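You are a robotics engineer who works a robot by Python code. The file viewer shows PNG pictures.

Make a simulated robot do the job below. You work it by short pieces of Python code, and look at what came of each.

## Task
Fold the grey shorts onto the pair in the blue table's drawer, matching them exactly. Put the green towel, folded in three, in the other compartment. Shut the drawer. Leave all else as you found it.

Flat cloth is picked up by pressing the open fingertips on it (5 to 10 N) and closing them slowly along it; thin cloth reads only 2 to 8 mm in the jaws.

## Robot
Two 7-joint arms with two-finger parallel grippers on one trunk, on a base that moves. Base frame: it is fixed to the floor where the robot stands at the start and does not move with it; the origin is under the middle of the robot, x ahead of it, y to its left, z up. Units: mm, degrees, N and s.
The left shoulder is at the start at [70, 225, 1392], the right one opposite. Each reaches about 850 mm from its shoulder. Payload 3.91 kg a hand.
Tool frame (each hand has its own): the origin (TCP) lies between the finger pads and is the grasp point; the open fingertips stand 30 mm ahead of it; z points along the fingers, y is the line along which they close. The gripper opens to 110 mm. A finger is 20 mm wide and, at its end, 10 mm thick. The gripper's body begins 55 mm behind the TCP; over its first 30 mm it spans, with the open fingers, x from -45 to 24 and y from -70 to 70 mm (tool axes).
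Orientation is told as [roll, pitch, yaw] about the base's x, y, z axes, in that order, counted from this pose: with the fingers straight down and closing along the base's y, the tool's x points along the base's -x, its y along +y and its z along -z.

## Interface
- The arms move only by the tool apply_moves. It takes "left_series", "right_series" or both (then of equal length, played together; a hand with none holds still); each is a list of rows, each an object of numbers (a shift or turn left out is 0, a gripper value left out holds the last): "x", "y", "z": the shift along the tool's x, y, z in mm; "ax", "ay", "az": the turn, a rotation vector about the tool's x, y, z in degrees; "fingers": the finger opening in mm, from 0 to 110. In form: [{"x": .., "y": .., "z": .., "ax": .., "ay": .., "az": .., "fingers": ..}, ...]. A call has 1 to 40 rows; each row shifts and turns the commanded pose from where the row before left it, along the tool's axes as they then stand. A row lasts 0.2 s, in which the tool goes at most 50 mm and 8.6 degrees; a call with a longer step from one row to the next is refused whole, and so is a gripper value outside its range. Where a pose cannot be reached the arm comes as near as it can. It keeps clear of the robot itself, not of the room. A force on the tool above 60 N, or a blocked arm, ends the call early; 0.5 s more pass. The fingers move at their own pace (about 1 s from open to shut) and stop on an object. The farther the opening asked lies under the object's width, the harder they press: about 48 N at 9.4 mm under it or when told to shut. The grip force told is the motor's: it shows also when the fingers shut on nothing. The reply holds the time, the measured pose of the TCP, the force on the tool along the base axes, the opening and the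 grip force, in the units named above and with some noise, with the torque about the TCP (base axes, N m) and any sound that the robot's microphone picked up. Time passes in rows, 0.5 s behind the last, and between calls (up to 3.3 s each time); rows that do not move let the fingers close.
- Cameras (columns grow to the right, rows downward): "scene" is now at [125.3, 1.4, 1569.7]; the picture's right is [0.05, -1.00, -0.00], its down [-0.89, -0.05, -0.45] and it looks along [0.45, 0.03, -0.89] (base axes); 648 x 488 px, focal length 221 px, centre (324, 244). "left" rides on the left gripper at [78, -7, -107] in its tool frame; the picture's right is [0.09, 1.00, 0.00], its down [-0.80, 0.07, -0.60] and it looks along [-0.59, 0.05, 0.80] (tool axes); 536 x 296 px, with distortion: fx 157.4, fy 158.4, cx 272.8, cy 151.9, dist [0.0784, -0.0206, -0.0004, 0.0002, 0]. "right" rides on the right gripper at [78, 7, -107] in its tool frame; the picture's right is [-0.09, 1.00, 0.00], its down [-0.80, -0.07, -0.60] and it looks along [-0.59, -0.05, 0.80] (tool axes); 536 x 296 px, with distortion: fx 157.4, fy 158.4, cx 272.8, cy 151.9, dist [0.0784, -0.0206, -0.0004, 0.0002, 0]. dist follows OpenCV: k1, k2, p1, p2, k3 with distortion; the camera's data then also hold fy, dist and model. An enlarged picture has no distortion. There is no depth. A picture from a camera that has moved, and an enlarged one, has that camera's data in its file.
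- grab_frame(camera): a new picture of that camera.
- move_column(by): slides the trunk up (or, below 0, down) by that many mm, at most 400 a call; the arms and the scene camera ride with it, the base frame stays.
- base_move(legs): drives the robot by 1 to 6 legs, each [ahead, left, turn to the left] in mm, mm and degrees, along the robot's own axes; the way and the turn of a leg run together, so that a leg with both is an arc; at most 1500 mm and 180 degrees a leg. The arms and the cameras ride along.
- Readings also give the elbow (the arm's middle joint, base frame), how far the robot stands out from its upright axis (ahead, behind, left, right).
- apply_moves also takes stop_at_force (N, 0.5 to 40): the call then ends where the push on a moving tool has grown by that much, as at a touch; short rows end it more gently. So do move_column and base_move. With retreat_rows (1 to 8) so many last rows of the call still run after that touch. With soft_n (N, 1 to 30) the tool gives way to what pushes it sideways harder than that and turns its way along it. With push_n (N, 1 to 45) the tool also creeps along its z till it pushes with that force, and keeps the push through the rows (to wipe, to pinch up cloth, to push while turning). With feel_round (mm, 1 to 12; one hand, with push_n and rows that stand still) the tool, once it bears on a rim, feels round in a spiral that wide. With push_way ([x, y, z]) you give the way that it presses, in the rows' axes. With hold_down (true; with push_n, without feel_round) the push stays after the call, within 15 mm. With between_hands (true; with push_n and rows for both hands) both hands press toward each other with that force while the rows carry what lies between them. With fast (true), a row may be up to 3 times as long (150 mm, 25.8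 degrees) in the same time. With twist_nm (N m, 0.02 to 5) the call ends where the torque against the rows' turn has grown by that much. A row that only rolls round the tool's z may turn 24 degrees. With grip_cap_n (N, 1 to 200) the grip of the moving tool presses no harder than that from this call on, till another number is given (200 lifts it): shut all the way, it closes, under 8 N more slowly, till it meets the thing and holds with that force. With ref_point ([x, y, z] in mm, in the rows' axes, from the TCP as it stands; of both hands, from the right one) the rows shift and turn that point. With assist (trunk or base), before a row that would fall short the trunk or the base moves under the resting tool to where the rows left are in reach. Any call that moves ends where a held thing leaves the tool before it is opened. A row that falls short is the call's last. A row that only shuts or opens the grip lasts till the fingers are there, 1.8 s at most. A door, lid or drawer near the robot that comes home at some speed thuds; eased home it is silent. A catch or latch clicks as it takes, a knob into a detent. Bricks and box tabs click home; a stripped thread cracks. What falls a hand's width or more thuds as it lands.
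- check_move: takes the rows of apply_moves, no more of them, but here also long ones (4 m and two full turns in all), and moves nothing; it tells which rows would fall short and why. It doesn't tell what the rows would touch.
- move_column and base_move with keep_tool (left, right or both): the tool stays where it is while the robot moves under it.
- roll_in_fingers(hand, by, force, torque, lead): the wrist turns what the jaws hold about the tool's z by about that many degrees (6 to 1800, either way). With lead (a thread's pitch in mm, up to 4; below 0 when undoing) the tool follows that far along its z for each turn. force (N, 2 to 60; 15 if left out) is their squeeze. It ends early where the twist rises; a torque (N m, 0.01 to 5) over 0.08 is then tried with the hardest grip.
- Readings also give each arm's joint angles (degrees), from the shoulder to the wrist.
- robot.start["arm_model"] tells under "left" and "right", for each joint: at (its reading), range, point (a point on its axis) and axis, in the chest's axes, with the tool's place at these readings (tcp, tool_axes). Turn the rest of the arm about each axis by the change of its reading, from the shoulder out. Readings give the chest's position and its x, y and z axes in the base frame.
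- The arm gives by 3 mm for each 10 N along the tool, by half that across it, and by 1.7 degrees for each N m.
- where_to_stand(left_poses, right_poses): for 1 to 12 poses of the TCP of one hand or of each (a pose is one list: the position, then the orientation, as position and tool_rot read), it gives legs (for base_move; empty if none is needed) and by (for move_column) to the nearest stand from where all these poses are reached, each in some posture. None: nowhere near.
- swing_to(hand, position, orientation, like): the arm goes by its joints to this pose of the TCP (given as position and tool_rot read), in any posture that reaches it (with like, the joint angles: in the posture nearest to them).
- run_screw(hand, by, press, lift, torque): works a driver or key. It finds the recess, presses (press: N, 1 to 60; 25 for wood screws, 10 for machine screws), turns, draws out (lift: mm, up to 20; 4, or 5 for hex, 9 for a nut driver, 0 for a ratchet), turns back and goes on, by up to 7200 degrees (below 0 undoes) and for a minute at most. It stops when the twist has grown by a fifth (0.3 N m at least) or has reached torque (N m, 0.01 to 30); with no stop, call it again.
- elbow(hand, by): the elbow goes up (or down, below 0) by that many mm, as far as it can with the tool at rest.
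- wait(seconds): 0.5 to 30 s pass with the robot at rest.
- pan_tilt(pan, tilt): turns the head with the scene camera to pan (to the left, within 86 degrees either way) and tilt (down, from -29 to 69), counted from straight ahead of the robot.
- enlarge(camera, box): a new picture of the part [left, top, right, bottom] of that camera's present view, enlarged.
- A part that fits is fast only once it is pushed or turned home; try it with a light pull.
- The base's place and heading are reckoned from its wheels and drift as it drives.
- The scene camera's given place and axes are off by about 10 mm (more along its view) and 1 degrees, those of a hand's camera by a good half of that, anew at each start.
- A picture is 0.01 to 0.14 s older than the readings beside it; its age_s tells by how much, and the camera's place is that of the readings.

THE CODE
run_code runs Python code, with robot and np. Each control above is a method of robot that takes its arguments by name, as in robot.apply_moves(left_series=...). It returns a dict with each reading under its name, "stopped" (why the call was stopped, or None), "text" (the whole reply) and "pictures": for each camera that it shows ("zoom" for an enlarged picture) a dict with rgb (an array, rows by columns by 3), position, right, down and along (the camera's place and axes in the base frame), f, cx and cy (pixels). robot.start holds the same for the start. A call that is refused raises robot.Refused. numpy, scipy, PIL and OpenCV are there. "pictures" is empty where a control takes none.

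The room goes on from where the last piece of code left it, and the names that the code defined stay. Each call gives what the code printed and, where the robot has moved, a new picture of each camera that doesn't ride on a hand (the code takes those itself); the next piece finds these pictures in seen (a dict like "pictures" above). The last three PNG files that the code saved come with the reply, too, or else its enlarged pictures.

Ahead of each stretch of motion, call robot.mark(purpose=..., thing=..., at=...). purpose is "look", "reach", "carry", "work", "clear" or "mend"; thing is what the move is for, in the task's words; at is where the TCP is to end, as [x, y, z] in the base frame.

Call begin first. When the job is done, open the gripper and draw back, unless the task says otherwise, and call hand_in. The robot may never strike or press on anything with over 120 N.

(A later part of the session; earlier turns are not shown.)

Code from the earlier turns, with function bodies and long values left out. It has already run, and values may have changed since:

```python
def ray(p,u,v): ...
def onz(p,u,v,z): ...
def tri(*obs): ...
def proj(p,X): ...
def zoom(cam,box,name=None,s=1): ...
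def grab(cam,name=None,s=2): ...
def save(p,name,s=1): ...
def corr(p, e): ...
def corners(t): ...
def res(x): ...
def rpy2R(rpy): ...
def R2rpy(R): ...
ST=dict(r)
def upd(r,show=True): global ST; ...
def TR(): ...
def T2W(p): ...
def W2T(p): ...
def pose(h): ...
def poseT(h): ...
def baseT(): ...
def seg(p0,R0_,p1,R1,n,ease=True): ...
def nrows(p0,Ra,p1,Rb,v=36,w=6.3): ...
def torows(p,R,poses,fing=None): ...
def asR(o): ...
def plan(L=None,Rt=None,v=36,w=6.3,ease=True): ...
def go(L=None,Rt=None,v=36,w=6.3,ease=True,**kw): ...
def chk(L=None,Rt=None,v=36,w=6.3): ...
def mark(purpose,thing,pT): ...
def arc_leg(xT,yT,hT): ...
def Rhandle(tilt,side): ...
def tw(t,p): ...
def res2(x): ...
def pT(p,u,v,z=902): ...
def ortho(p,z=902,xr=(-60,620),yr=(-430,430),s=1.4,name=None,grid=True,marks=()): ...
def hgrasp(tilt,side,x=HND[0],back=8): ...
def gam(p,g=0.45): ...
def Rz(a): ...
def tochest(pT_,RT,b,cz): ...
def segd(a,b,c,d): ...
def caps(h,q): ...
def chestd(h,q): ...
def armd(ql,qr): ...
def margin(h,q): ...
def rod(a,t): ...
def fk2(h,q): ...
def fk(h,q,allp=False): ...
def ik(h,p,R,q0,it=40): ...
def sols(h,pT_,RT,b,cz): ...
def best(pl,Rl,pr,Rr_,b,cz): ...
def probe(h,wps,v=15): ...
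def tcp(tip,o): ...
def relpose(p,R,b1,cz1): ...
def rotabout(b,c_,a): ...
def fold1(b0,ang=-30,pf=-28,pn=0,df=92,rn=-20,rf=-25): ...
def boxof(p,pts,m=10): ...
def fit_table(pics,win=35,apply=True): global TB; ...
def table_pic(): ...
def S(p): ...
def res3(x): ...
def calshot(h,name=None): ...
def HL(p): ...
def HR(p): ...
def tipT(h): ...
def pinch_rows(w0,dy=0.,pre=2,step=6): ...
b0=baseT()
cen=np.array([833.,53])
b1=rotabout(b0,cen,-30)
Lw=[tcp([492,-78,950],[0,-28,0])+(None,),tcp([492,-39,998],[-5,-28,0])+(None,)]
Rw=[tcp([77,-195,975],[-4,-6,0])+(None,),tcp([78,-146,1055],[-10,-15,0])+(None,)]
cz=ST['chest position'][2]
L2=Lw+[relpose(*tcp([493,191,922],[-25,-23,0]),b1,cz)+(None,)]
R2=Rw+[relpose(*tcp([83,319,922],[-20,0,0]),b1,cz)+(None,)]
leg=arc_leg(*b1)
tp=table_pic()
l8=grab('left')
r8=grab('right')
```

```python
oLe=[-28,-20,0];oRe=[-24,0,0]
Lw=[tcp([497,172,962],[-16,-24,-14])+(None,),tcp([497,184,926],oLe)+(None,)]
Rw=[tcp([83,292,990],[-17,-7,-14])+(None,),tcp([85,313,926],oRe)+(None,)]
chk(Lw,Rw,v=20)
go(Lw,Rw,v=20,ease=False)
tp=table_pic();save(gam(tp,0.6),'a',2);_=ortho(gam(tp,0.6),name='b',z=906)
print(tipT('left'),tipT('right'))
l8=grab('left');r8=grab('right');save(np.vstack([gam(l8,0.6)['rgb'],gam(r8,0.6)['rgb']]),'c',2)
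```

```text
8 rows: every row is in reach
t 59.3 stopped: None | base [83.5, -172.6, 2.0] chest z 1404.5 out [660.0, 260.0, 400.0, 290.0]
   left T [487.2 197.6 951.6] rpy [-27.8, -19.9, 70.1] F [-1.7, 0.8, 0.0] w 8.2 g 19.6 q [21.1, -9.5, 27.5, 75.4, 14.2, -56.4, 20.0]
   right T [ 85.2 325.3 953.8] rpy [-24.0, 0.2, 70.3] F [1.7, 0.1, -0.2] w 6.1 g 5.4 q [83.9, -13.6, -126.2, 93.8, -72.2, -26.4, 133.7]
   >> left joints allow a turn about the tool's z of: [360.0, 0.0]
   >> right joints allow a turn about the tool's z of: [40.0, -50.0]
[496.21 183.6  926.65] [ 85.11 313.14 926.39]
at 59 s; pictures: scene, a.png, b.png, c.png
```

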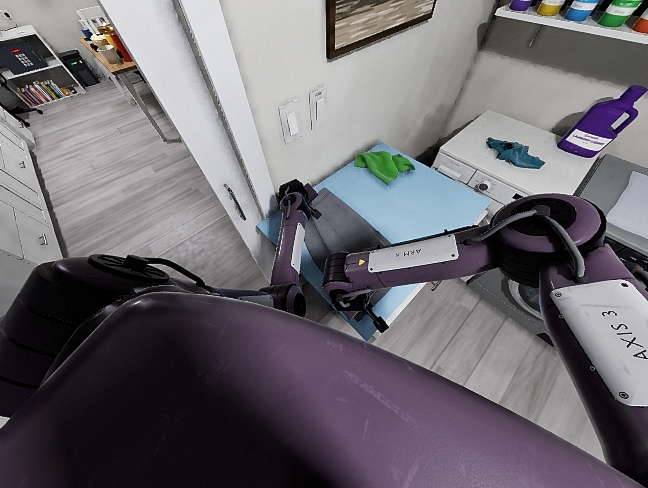

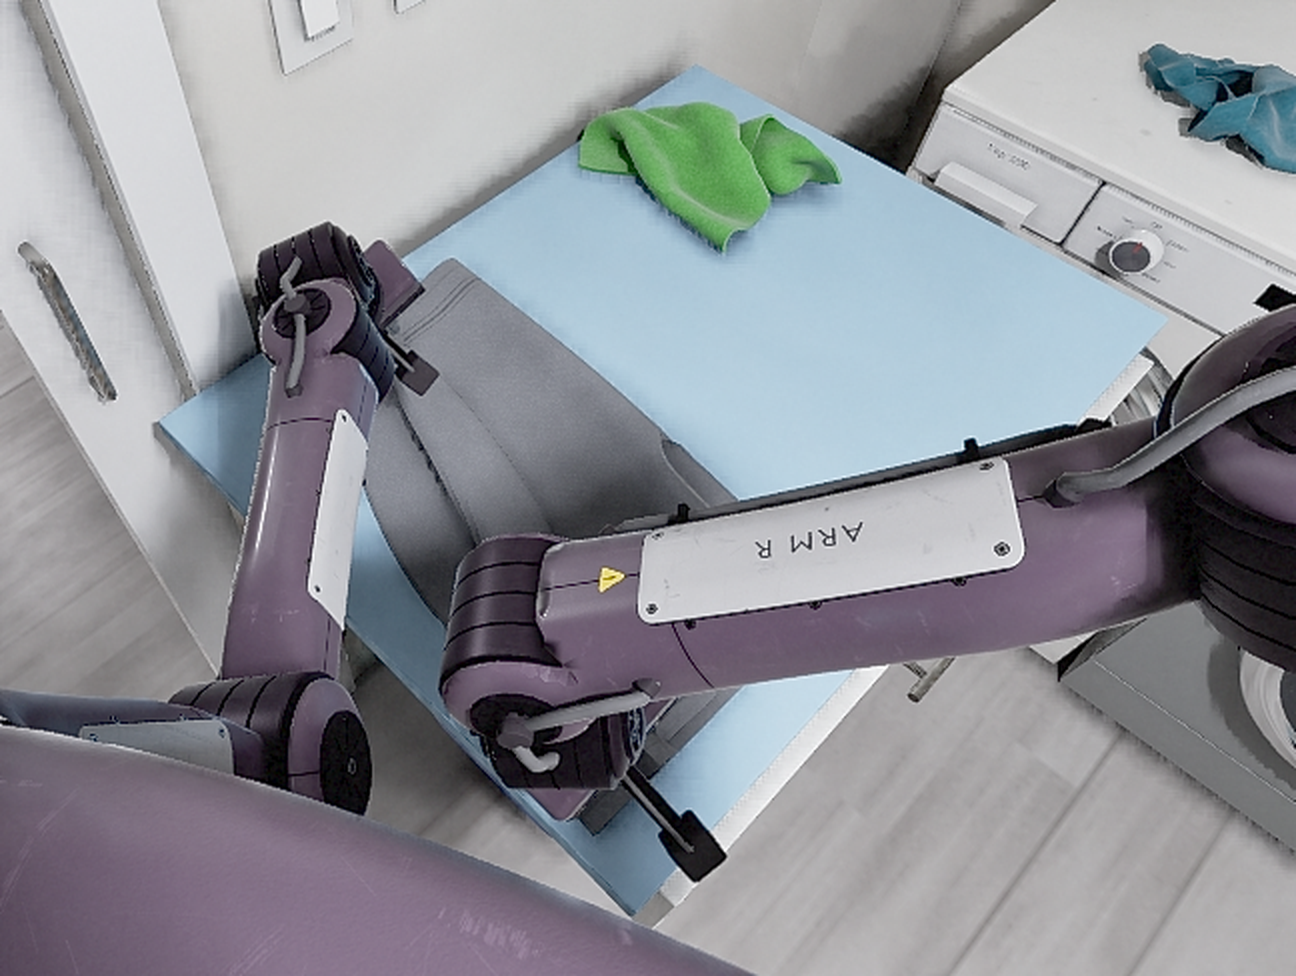

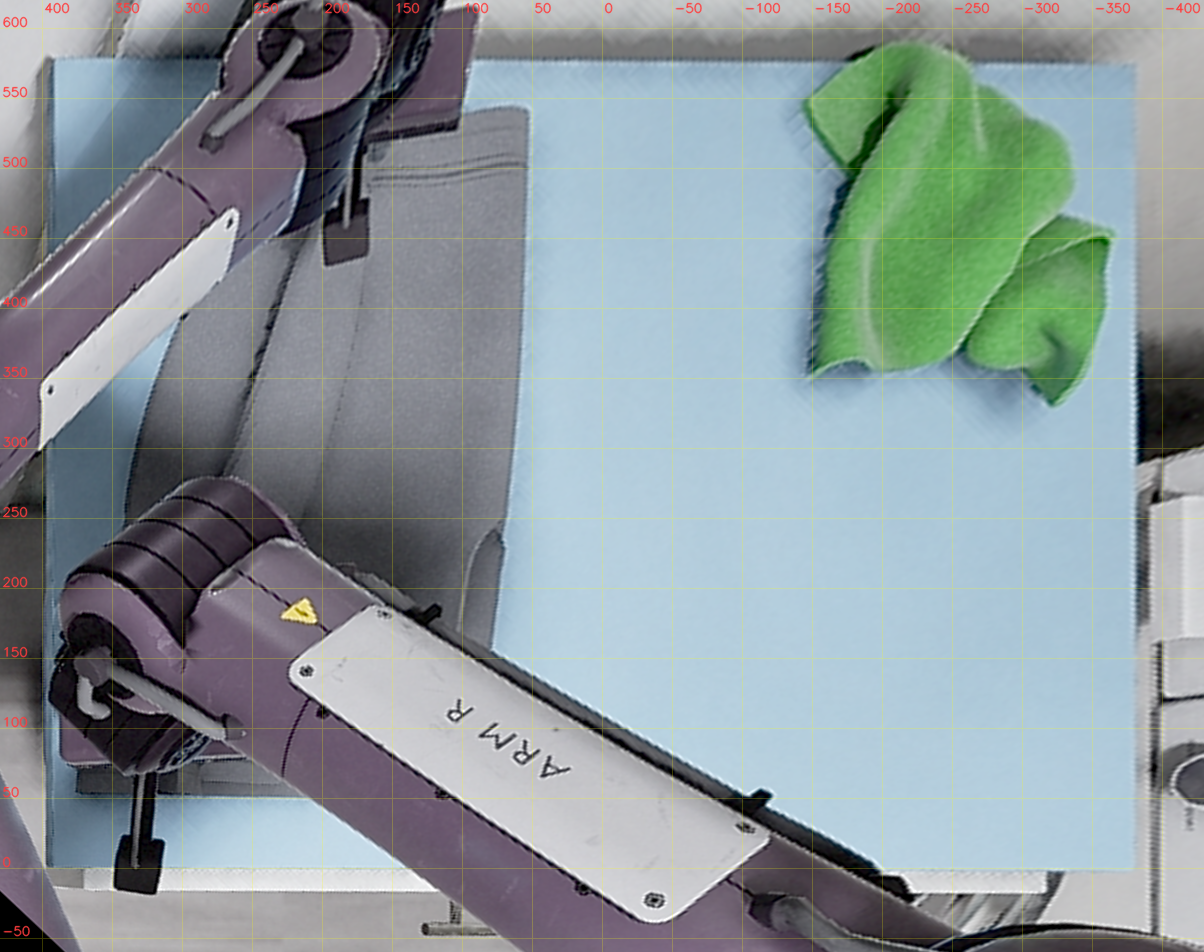

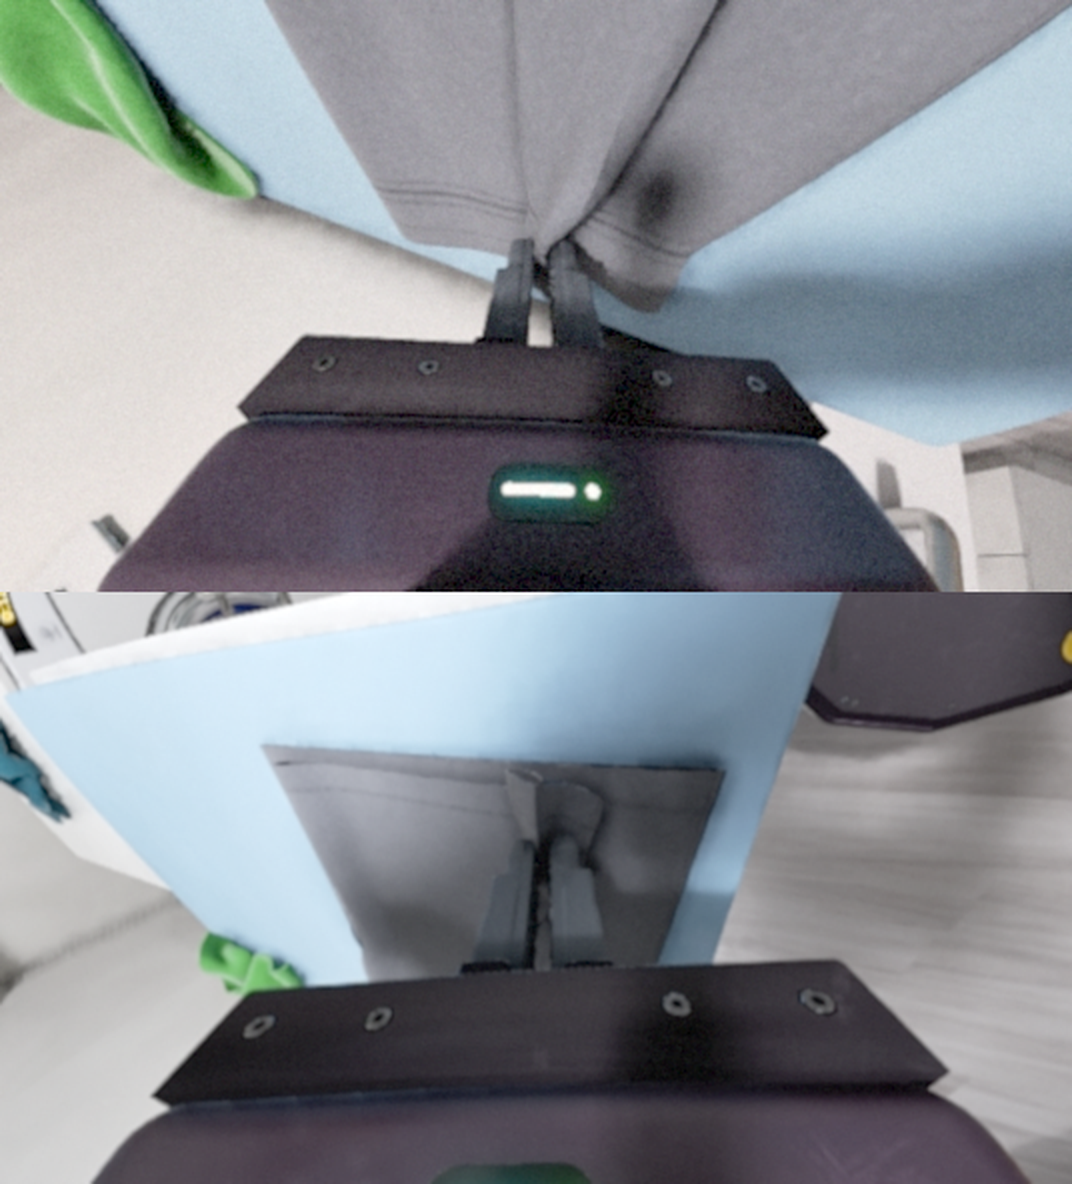

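```python
mark('clear','grey shorts',tcp([497,215,930],[-14,-20,0])[0])
Lw=[tcp([498,186,926],oLe)+(64,2),tcp([498,214,928],[-16,-20,0])+(None,4)]
Rw=[tcp([81,315,926],oRe)+(64,2),tcp([81,343,928],[-14,0,0])+(None,4)]
chk(Lw,Rw)
go(Lw,Rw,ease=False)
def views(z=906,g=0.6):
    global tp,lp,rp
    tp=table_pic();save(gam(tp,g),'a',2);_=ortho(gam(tp,g),name='b',z=z)
    print('tips',tipT('left'),tipT('right'))
    lp=HL(grab('left'));rp=HR(grab('right'));save(np.vstack([gam(lp,g)['rgb'],gam(rp,g)['rgb']]),'c',2)
views()
```

```text
6 rows: every row is in reach
t 61.8 stopped: None | base [83.5, -172.6, 2.0] chest z 1405.2 out [650.0, 260.0, 400.0, 290.0]
   left T [488.6 221.6 954.2] rpy [-16.1, -20.0, 70.4] F [-1.0, 0.7, -0.4] w 64.2 g 0.2 q [20.5, -2.1, 13.6, 74.1, 31.6, -64.9, 19.8]
   right T [ 80.  348.3 956.2] rpy [-13.9, -0.2, 70.3] F [-0.1, -0.6, -0.3] w 64.2 g 0.0 q [84.4, -8.2, -123.3, 97.7, -67.1, -21.0, 129.2]
   >> left joints allow a turn about the tool's z of: [360.0, -50.0]
   >> right joints allow a turn about the tool's z of: [50.0, -90.0]
tips [498.46 213.3  927.11] [ 80.11 341.13 927.08]
at 62 s; pictures: scene, a.png, b.png, c.png
```

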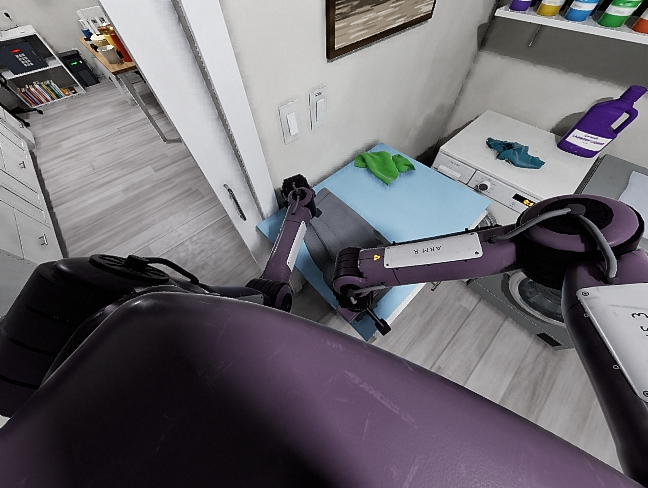

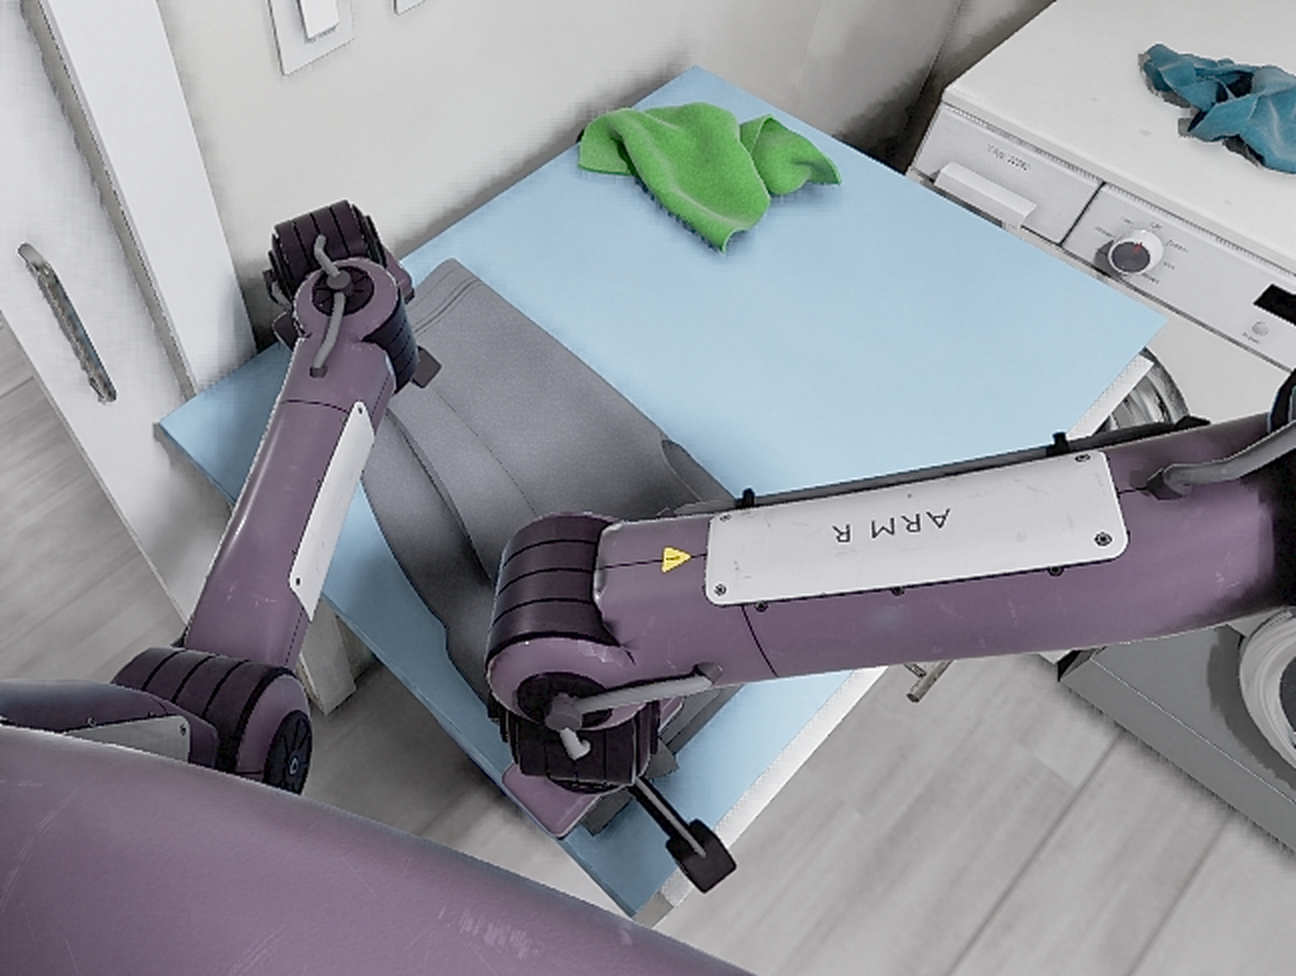

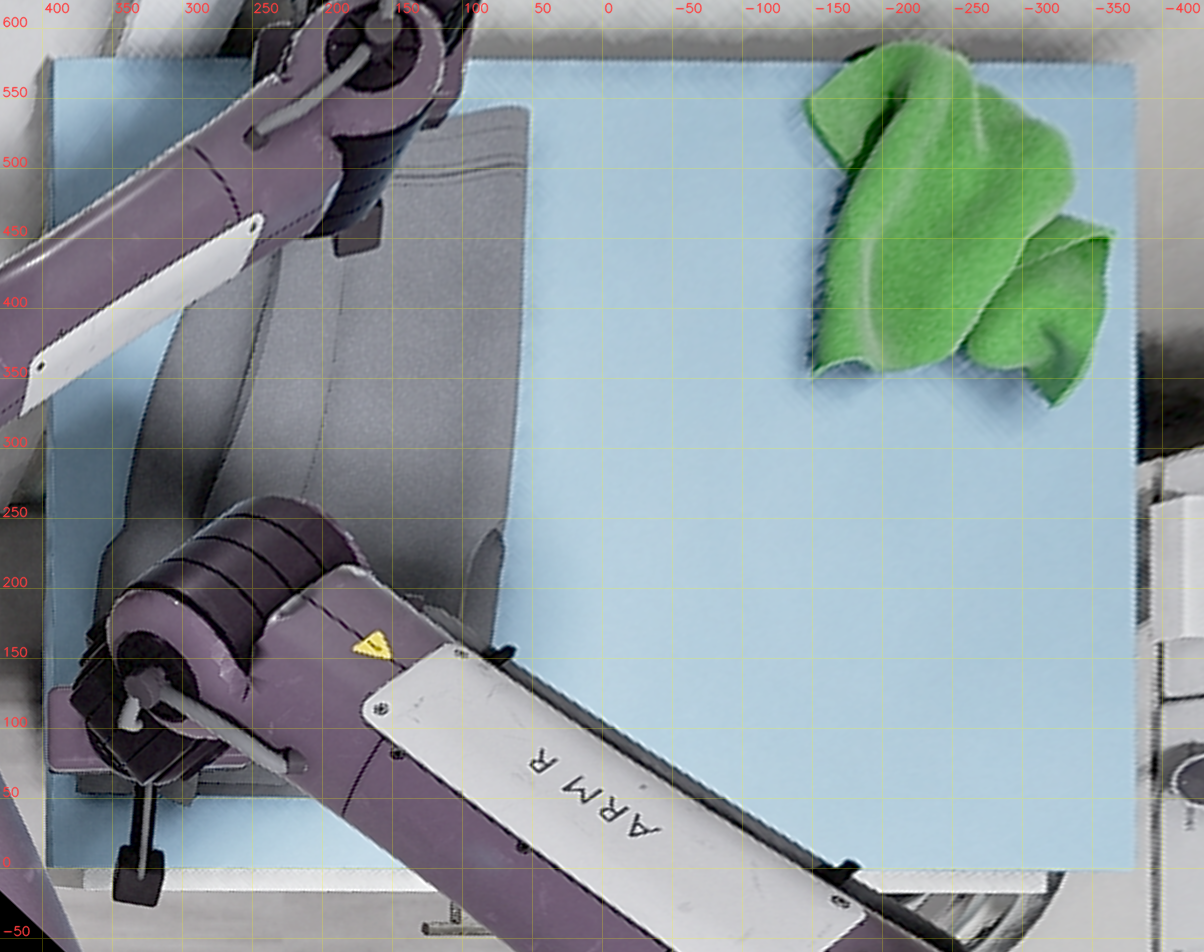

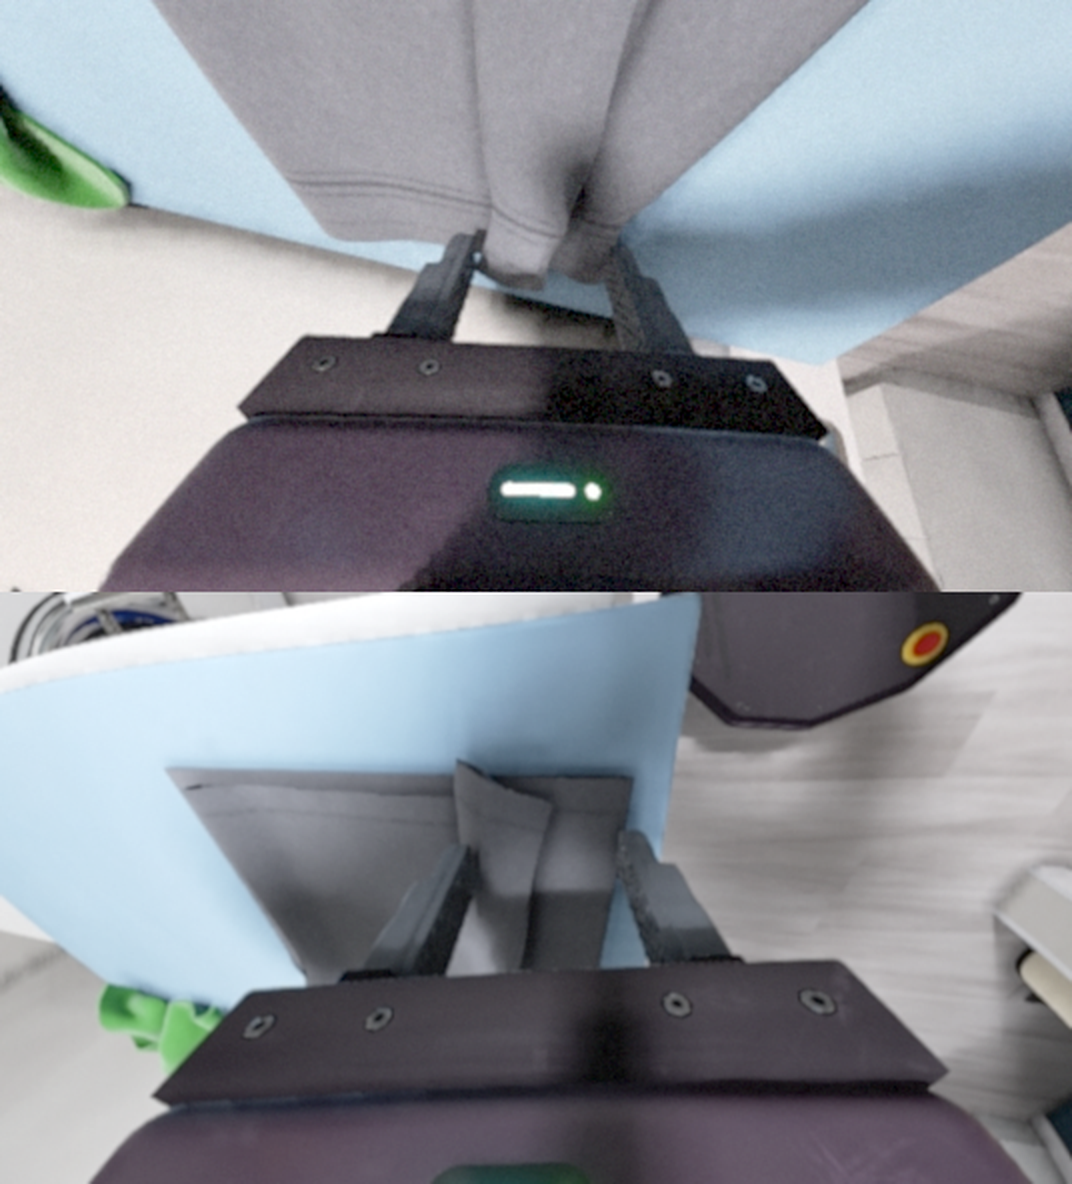

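```python
oL=[-5,-18,0];oR=[-3,0,0]
Lw=[tcp([490,205,958],[-12,-20,0])+(None,2),tcp([420,158,945],oL)+(4,4),tcp([410,156,915],oL)+(None,2),tcp([410,305,916],oL)+(None,9),tcp([410,320,960],oL)+(None,2)]
Rw=[tcp([90,335,958],[-10,0,0])+(None,2),tcp([170,228,945],oR)+(4,4),tcp([178,224,913],oR)+(None,2),tcp([178,372,914],oR)+(None,9),tcp([170,380,960],oR)+(None,2)]
s=plan(Lw,Rw,ease=False);t=robot.check_move(**s)['text'];print(t)
if 'short' not in t:
    mark('work','grey shorts, smoothing the curled edge',Lw[3][0])
    upd(robot.apply_moves(**s));views()
```

```text
every row is in reach
t 66.8 stopped: None | base [83.5, -172.6, 2.0] chest z 1403.6 out [520.0, 260.0, 400.0, 290.0]
   left T [400. 323. 988.] rpy [-5.0, -18.1, 70.1] F [-0.5, 1.3, -1.1] w 3.4 g 0.2 q [5.8, 20.6, -19.4, 99.1, 64.9, -93.7, 22.3]
   right T [170.7 382.8 990.2] rpy [-3.1, 0.1, 70.2] F [0.9, -0.3, -1.8] w 3.6 g 0.1 q [80.6, -15.1, -110.3, 80.8, -72.5, -9.0, 118.7]
   >> left joints allow a turn about the tool's z of: [300.0, -160.0]
   >> right joints allow a turn about the tool's z of: [60.0, -80.0]
tips [409.32 320.38 959.59] [170.65 381.13 960.24]
at 67 s; pictures: scene, a.png, b.png, c.png
```

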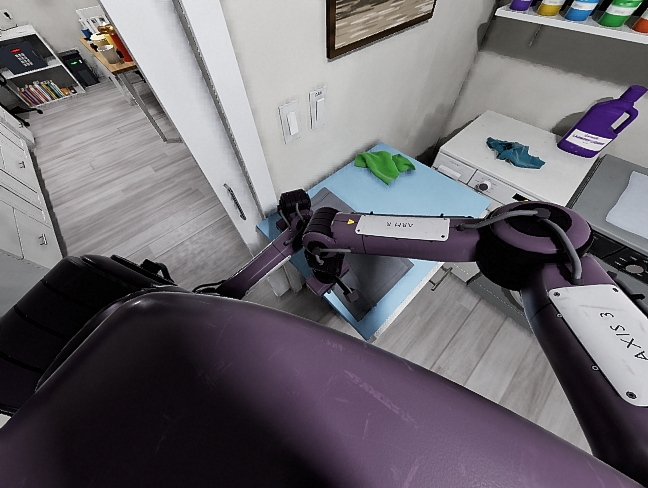

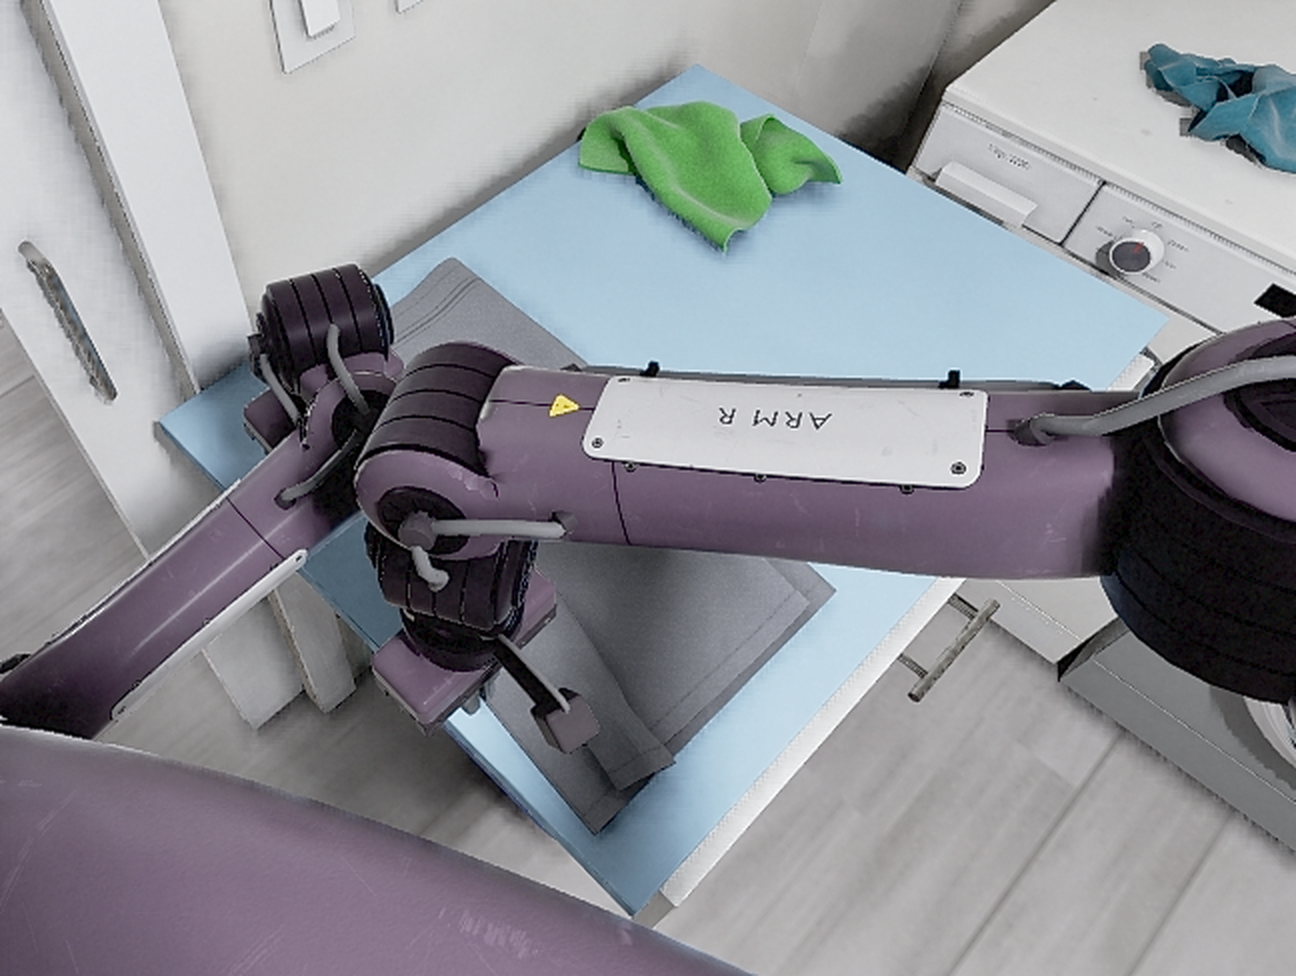

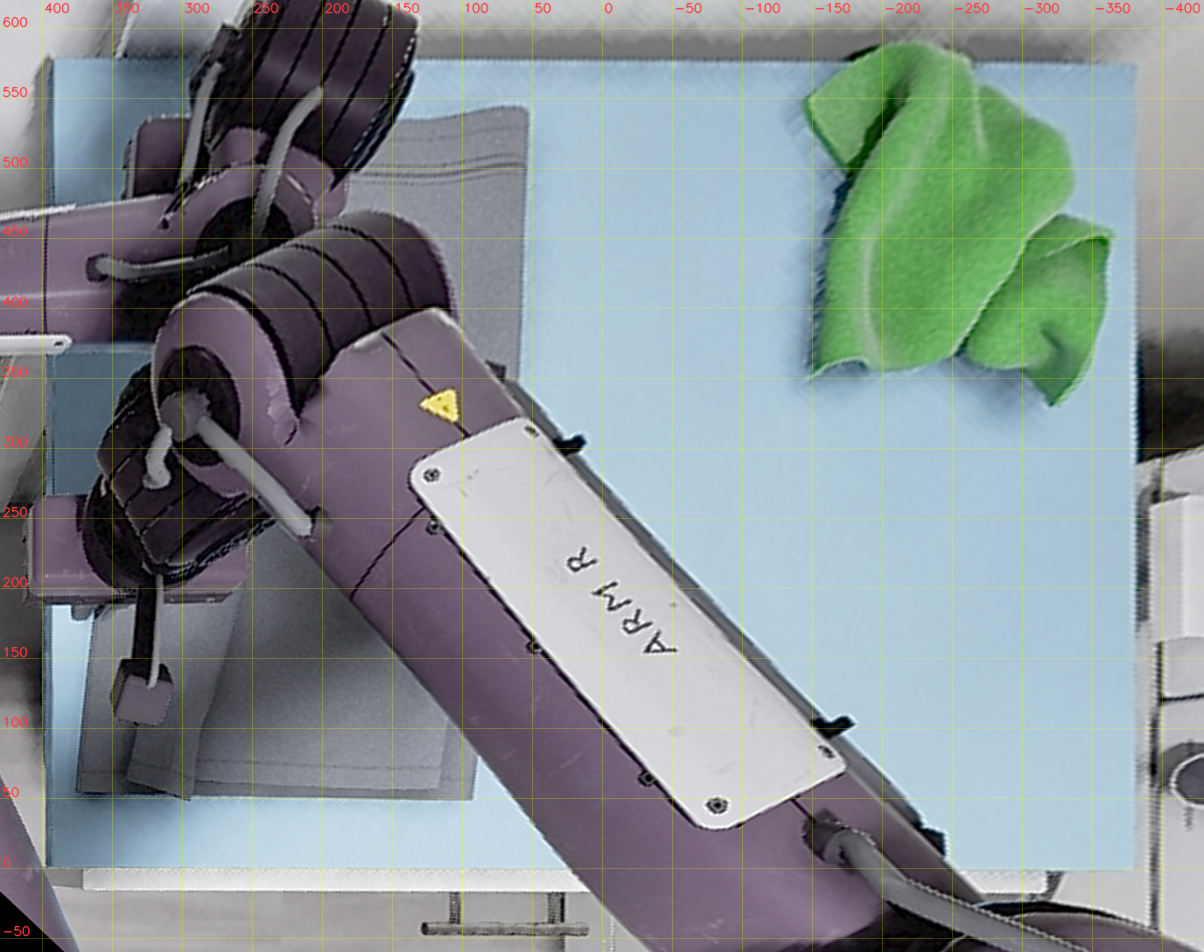

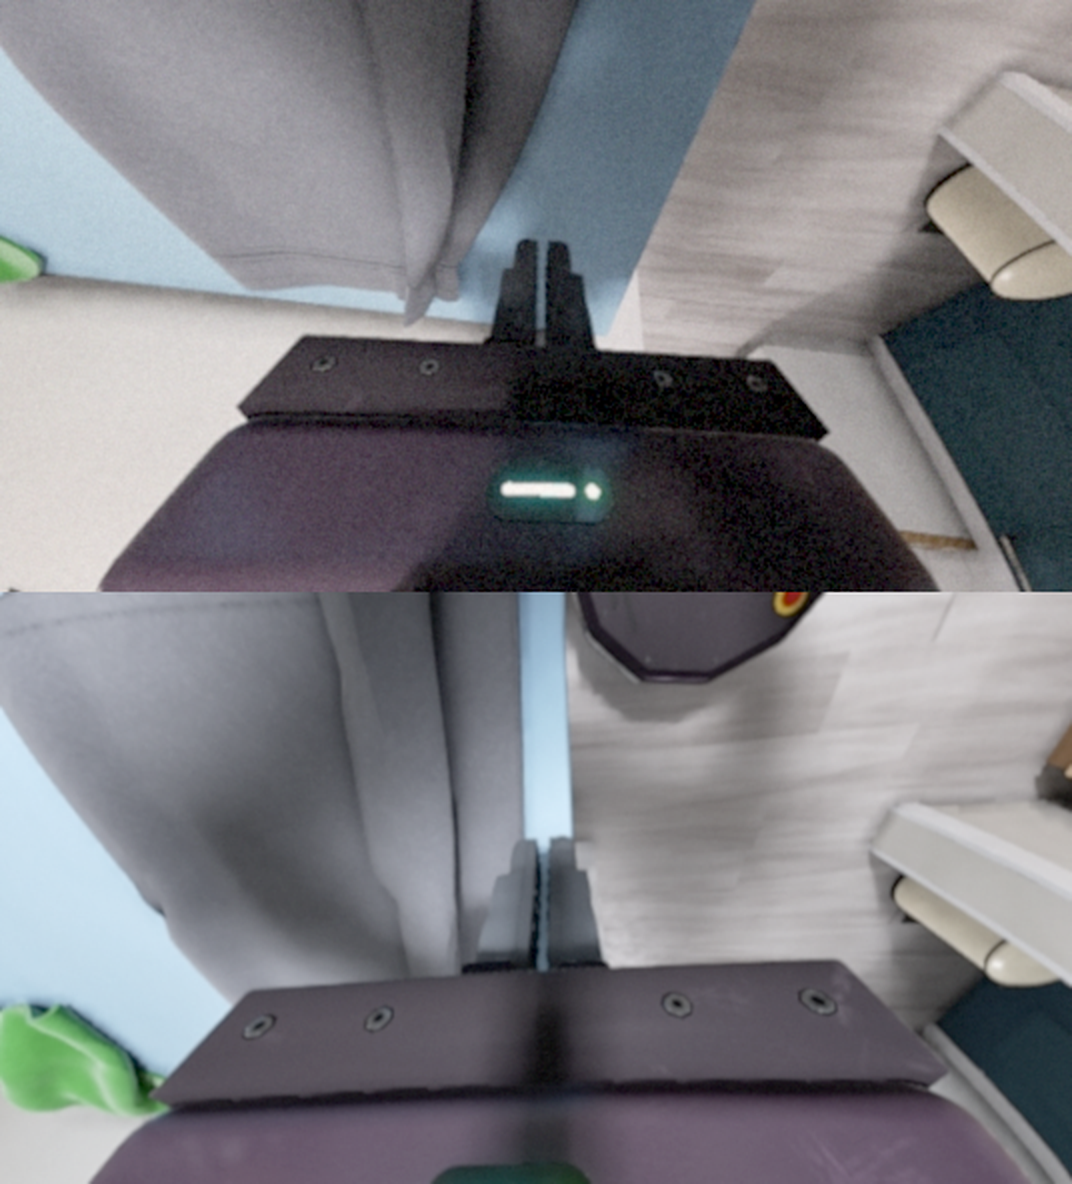

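```python
oL=[8,-15,0];oR=[8,0,0]
Lw=[tcp([395,205,950],oL)+(50,),tcp([388,196,917],oL)+(None,2)]
Rw=[tcp([178,278,948],oR)+(50,),tcp([180,268,914],oR)+(None,2)]
s=plan(Lw,Rw,v=32)
t=robot.check_move(**plan(Lw+[tcp([388,325,912],oL)+(None,)],Rw+[tcp([180,385,910],oR)+(None,)]))['text'];print(t)
if 'short' not in t:
    mark('mend','grey shorts, curled edge',Lw[1][0])
    upd(robot.apply_moves(**s),False)
    upd(robot.apply_moves(left_series=[{}]*5,right_series=[{}]*5,push_n=5))
    views()
```

```text
every row is in reach
t 70.7 stopped: None | base [83.5, -172.6, 2.0] chest z 1405.0 out [650.0, 260.0, 300.0, 290.0]
   left T [381.6 192.8 941.5] rpy [7.7, -14.8, 70.0] F [-0.3, -0.4, 0.5] w 50.2 g 0.0 q [34.7, 3.0, -22.1, 51.3, 49.8, -89.0, 35.2]
   right T [180.5 263.9 938.3] rpy [7.5, -0.2, 70.0] F [-0.1, -1.9, 6.6] w 50.2 g 0.0 q [76.0, -12.9, -115.4, 52.2, -63.8, 9.5, 90.8]
   >> left joints allow a turn about the tool's z of: [340.0, -20.0]
   >> right joints allow a turn about the tool's z of: [120.0, -110.0]
tips [389.21 196.79 912.76] [180.63 267.78 908.56]
at 71 s; pictures: scene, a.png, b.png, c.png
```

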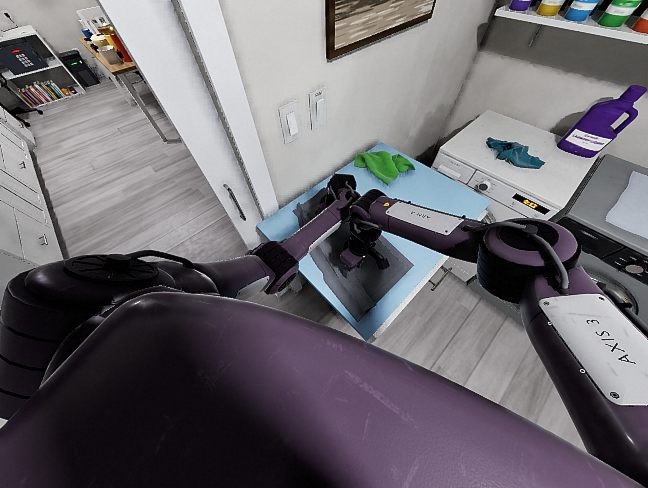

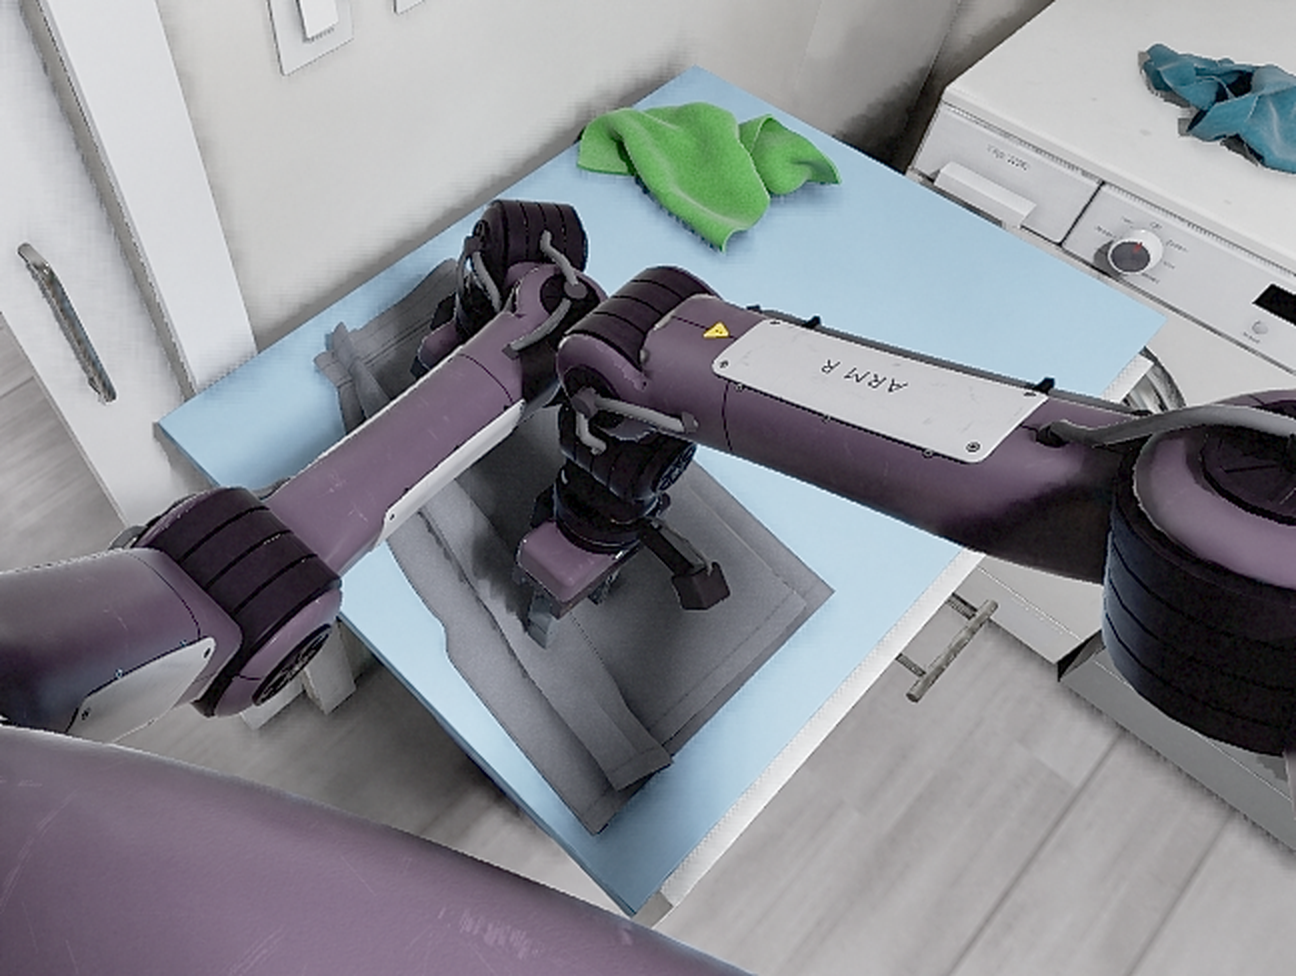

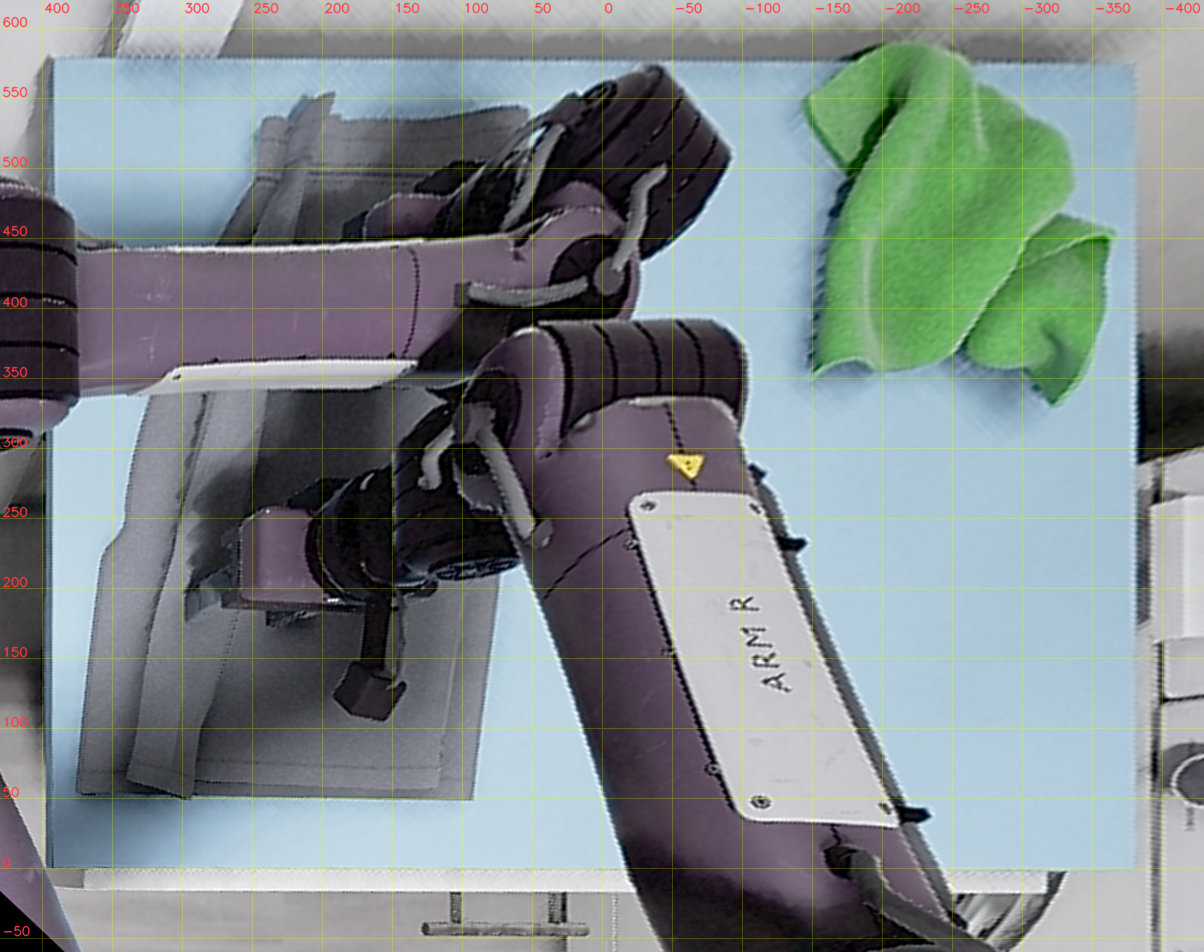

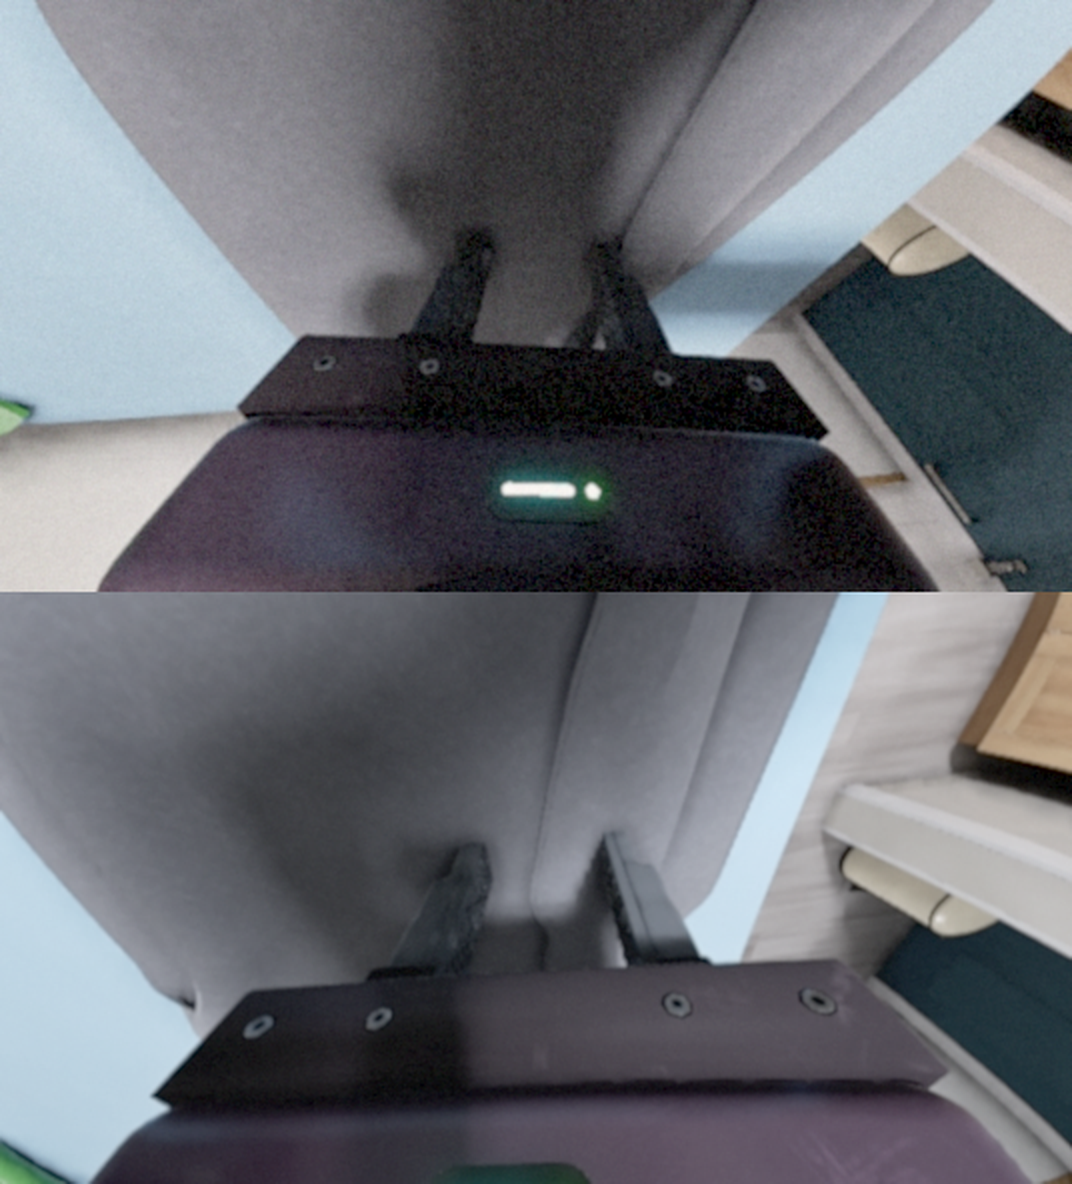

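```python
go([tcp([389,215,913.2],[7.7,-14.8,-0.3])+(None,2)],[tcp([180.6,280,910.2],[7.5,-0.2,-0.3])+(None,2)],ease=False)
print(tipT('left'),tipT('right'))
```

```text
t 71.7 stopped: None | base [83.5, -172.5, 2.0] chest z 1405.0 out [640.0, 260.0, 320.0, 290.0]
   left T [381.6 211.2 942. ] rpy [7.8, -14.8, 70.0] F [0.2, 1.0, -0.2] w 50.2 g 0.1 q [31.1, 5.8, -24.3, 57.5, 52.7, -92.0, 33.7]
   right T [180.9 275.9 938.9] rpy [7.7, -0.3, 70.1] F [-0.3, -0.5, 3.6] w 50.2 g 0.1 q [75.8, -12.3, -114.5, 54.9, -63.9, 8.0, 92.4]
   >> left joints allow a turn about the tool's z of: [340.0, -20.0]
   >> right joints allow a turn about the tool's z of: [100.0, -120.0]
[389.19 215.22 913.26] [181.02 279.91 909.17]
at 72 s; pictures: scene
```

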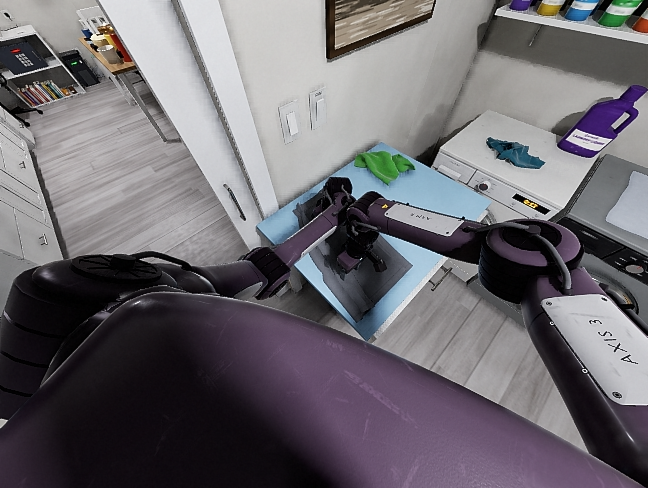

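```python
go([tcp([389,300,913.2],[7.8,-14.8,-0.3])+(None,6)],[tcp([181,362,910.0],[7.7,-0.3,-0.3])+(None,6)],ease=False)
views()
```

```text
t 73.5 stopped: None | base [83.5, -172.6, 2.0] chest z 1405.0 out [560.0, 260.0, 390.0, 290.0]
   left T [380.9 296.2 941.6] rpy [8.0, -15.1, 69.9] F [0.3, 1.3, -0.3] w 50.2 g 0.1 q [17.5, 18.1, -29.5, 79.3, 60.2, -100.4, 31.7]
   right T [180.1 359.2 939.2] rpy [7.9, -0.2, 70.1] F [1.9, -0.3, 1.7] w 50.2 g 0.1 q [73.1, -12.7, -111.4, 66.6, -65.4, -0.9, 102.7]
   >> left joints allow a turn about the tool's z of: [30.0, -160.0]
   >> right joints allow a turn about the tool's z of: [90.0, -100.0]
tips [388.66 300.29 912.92] [180.26 363.28 909.48]
at 74 s; pictures: scene, a.png, b.png, c.png
```

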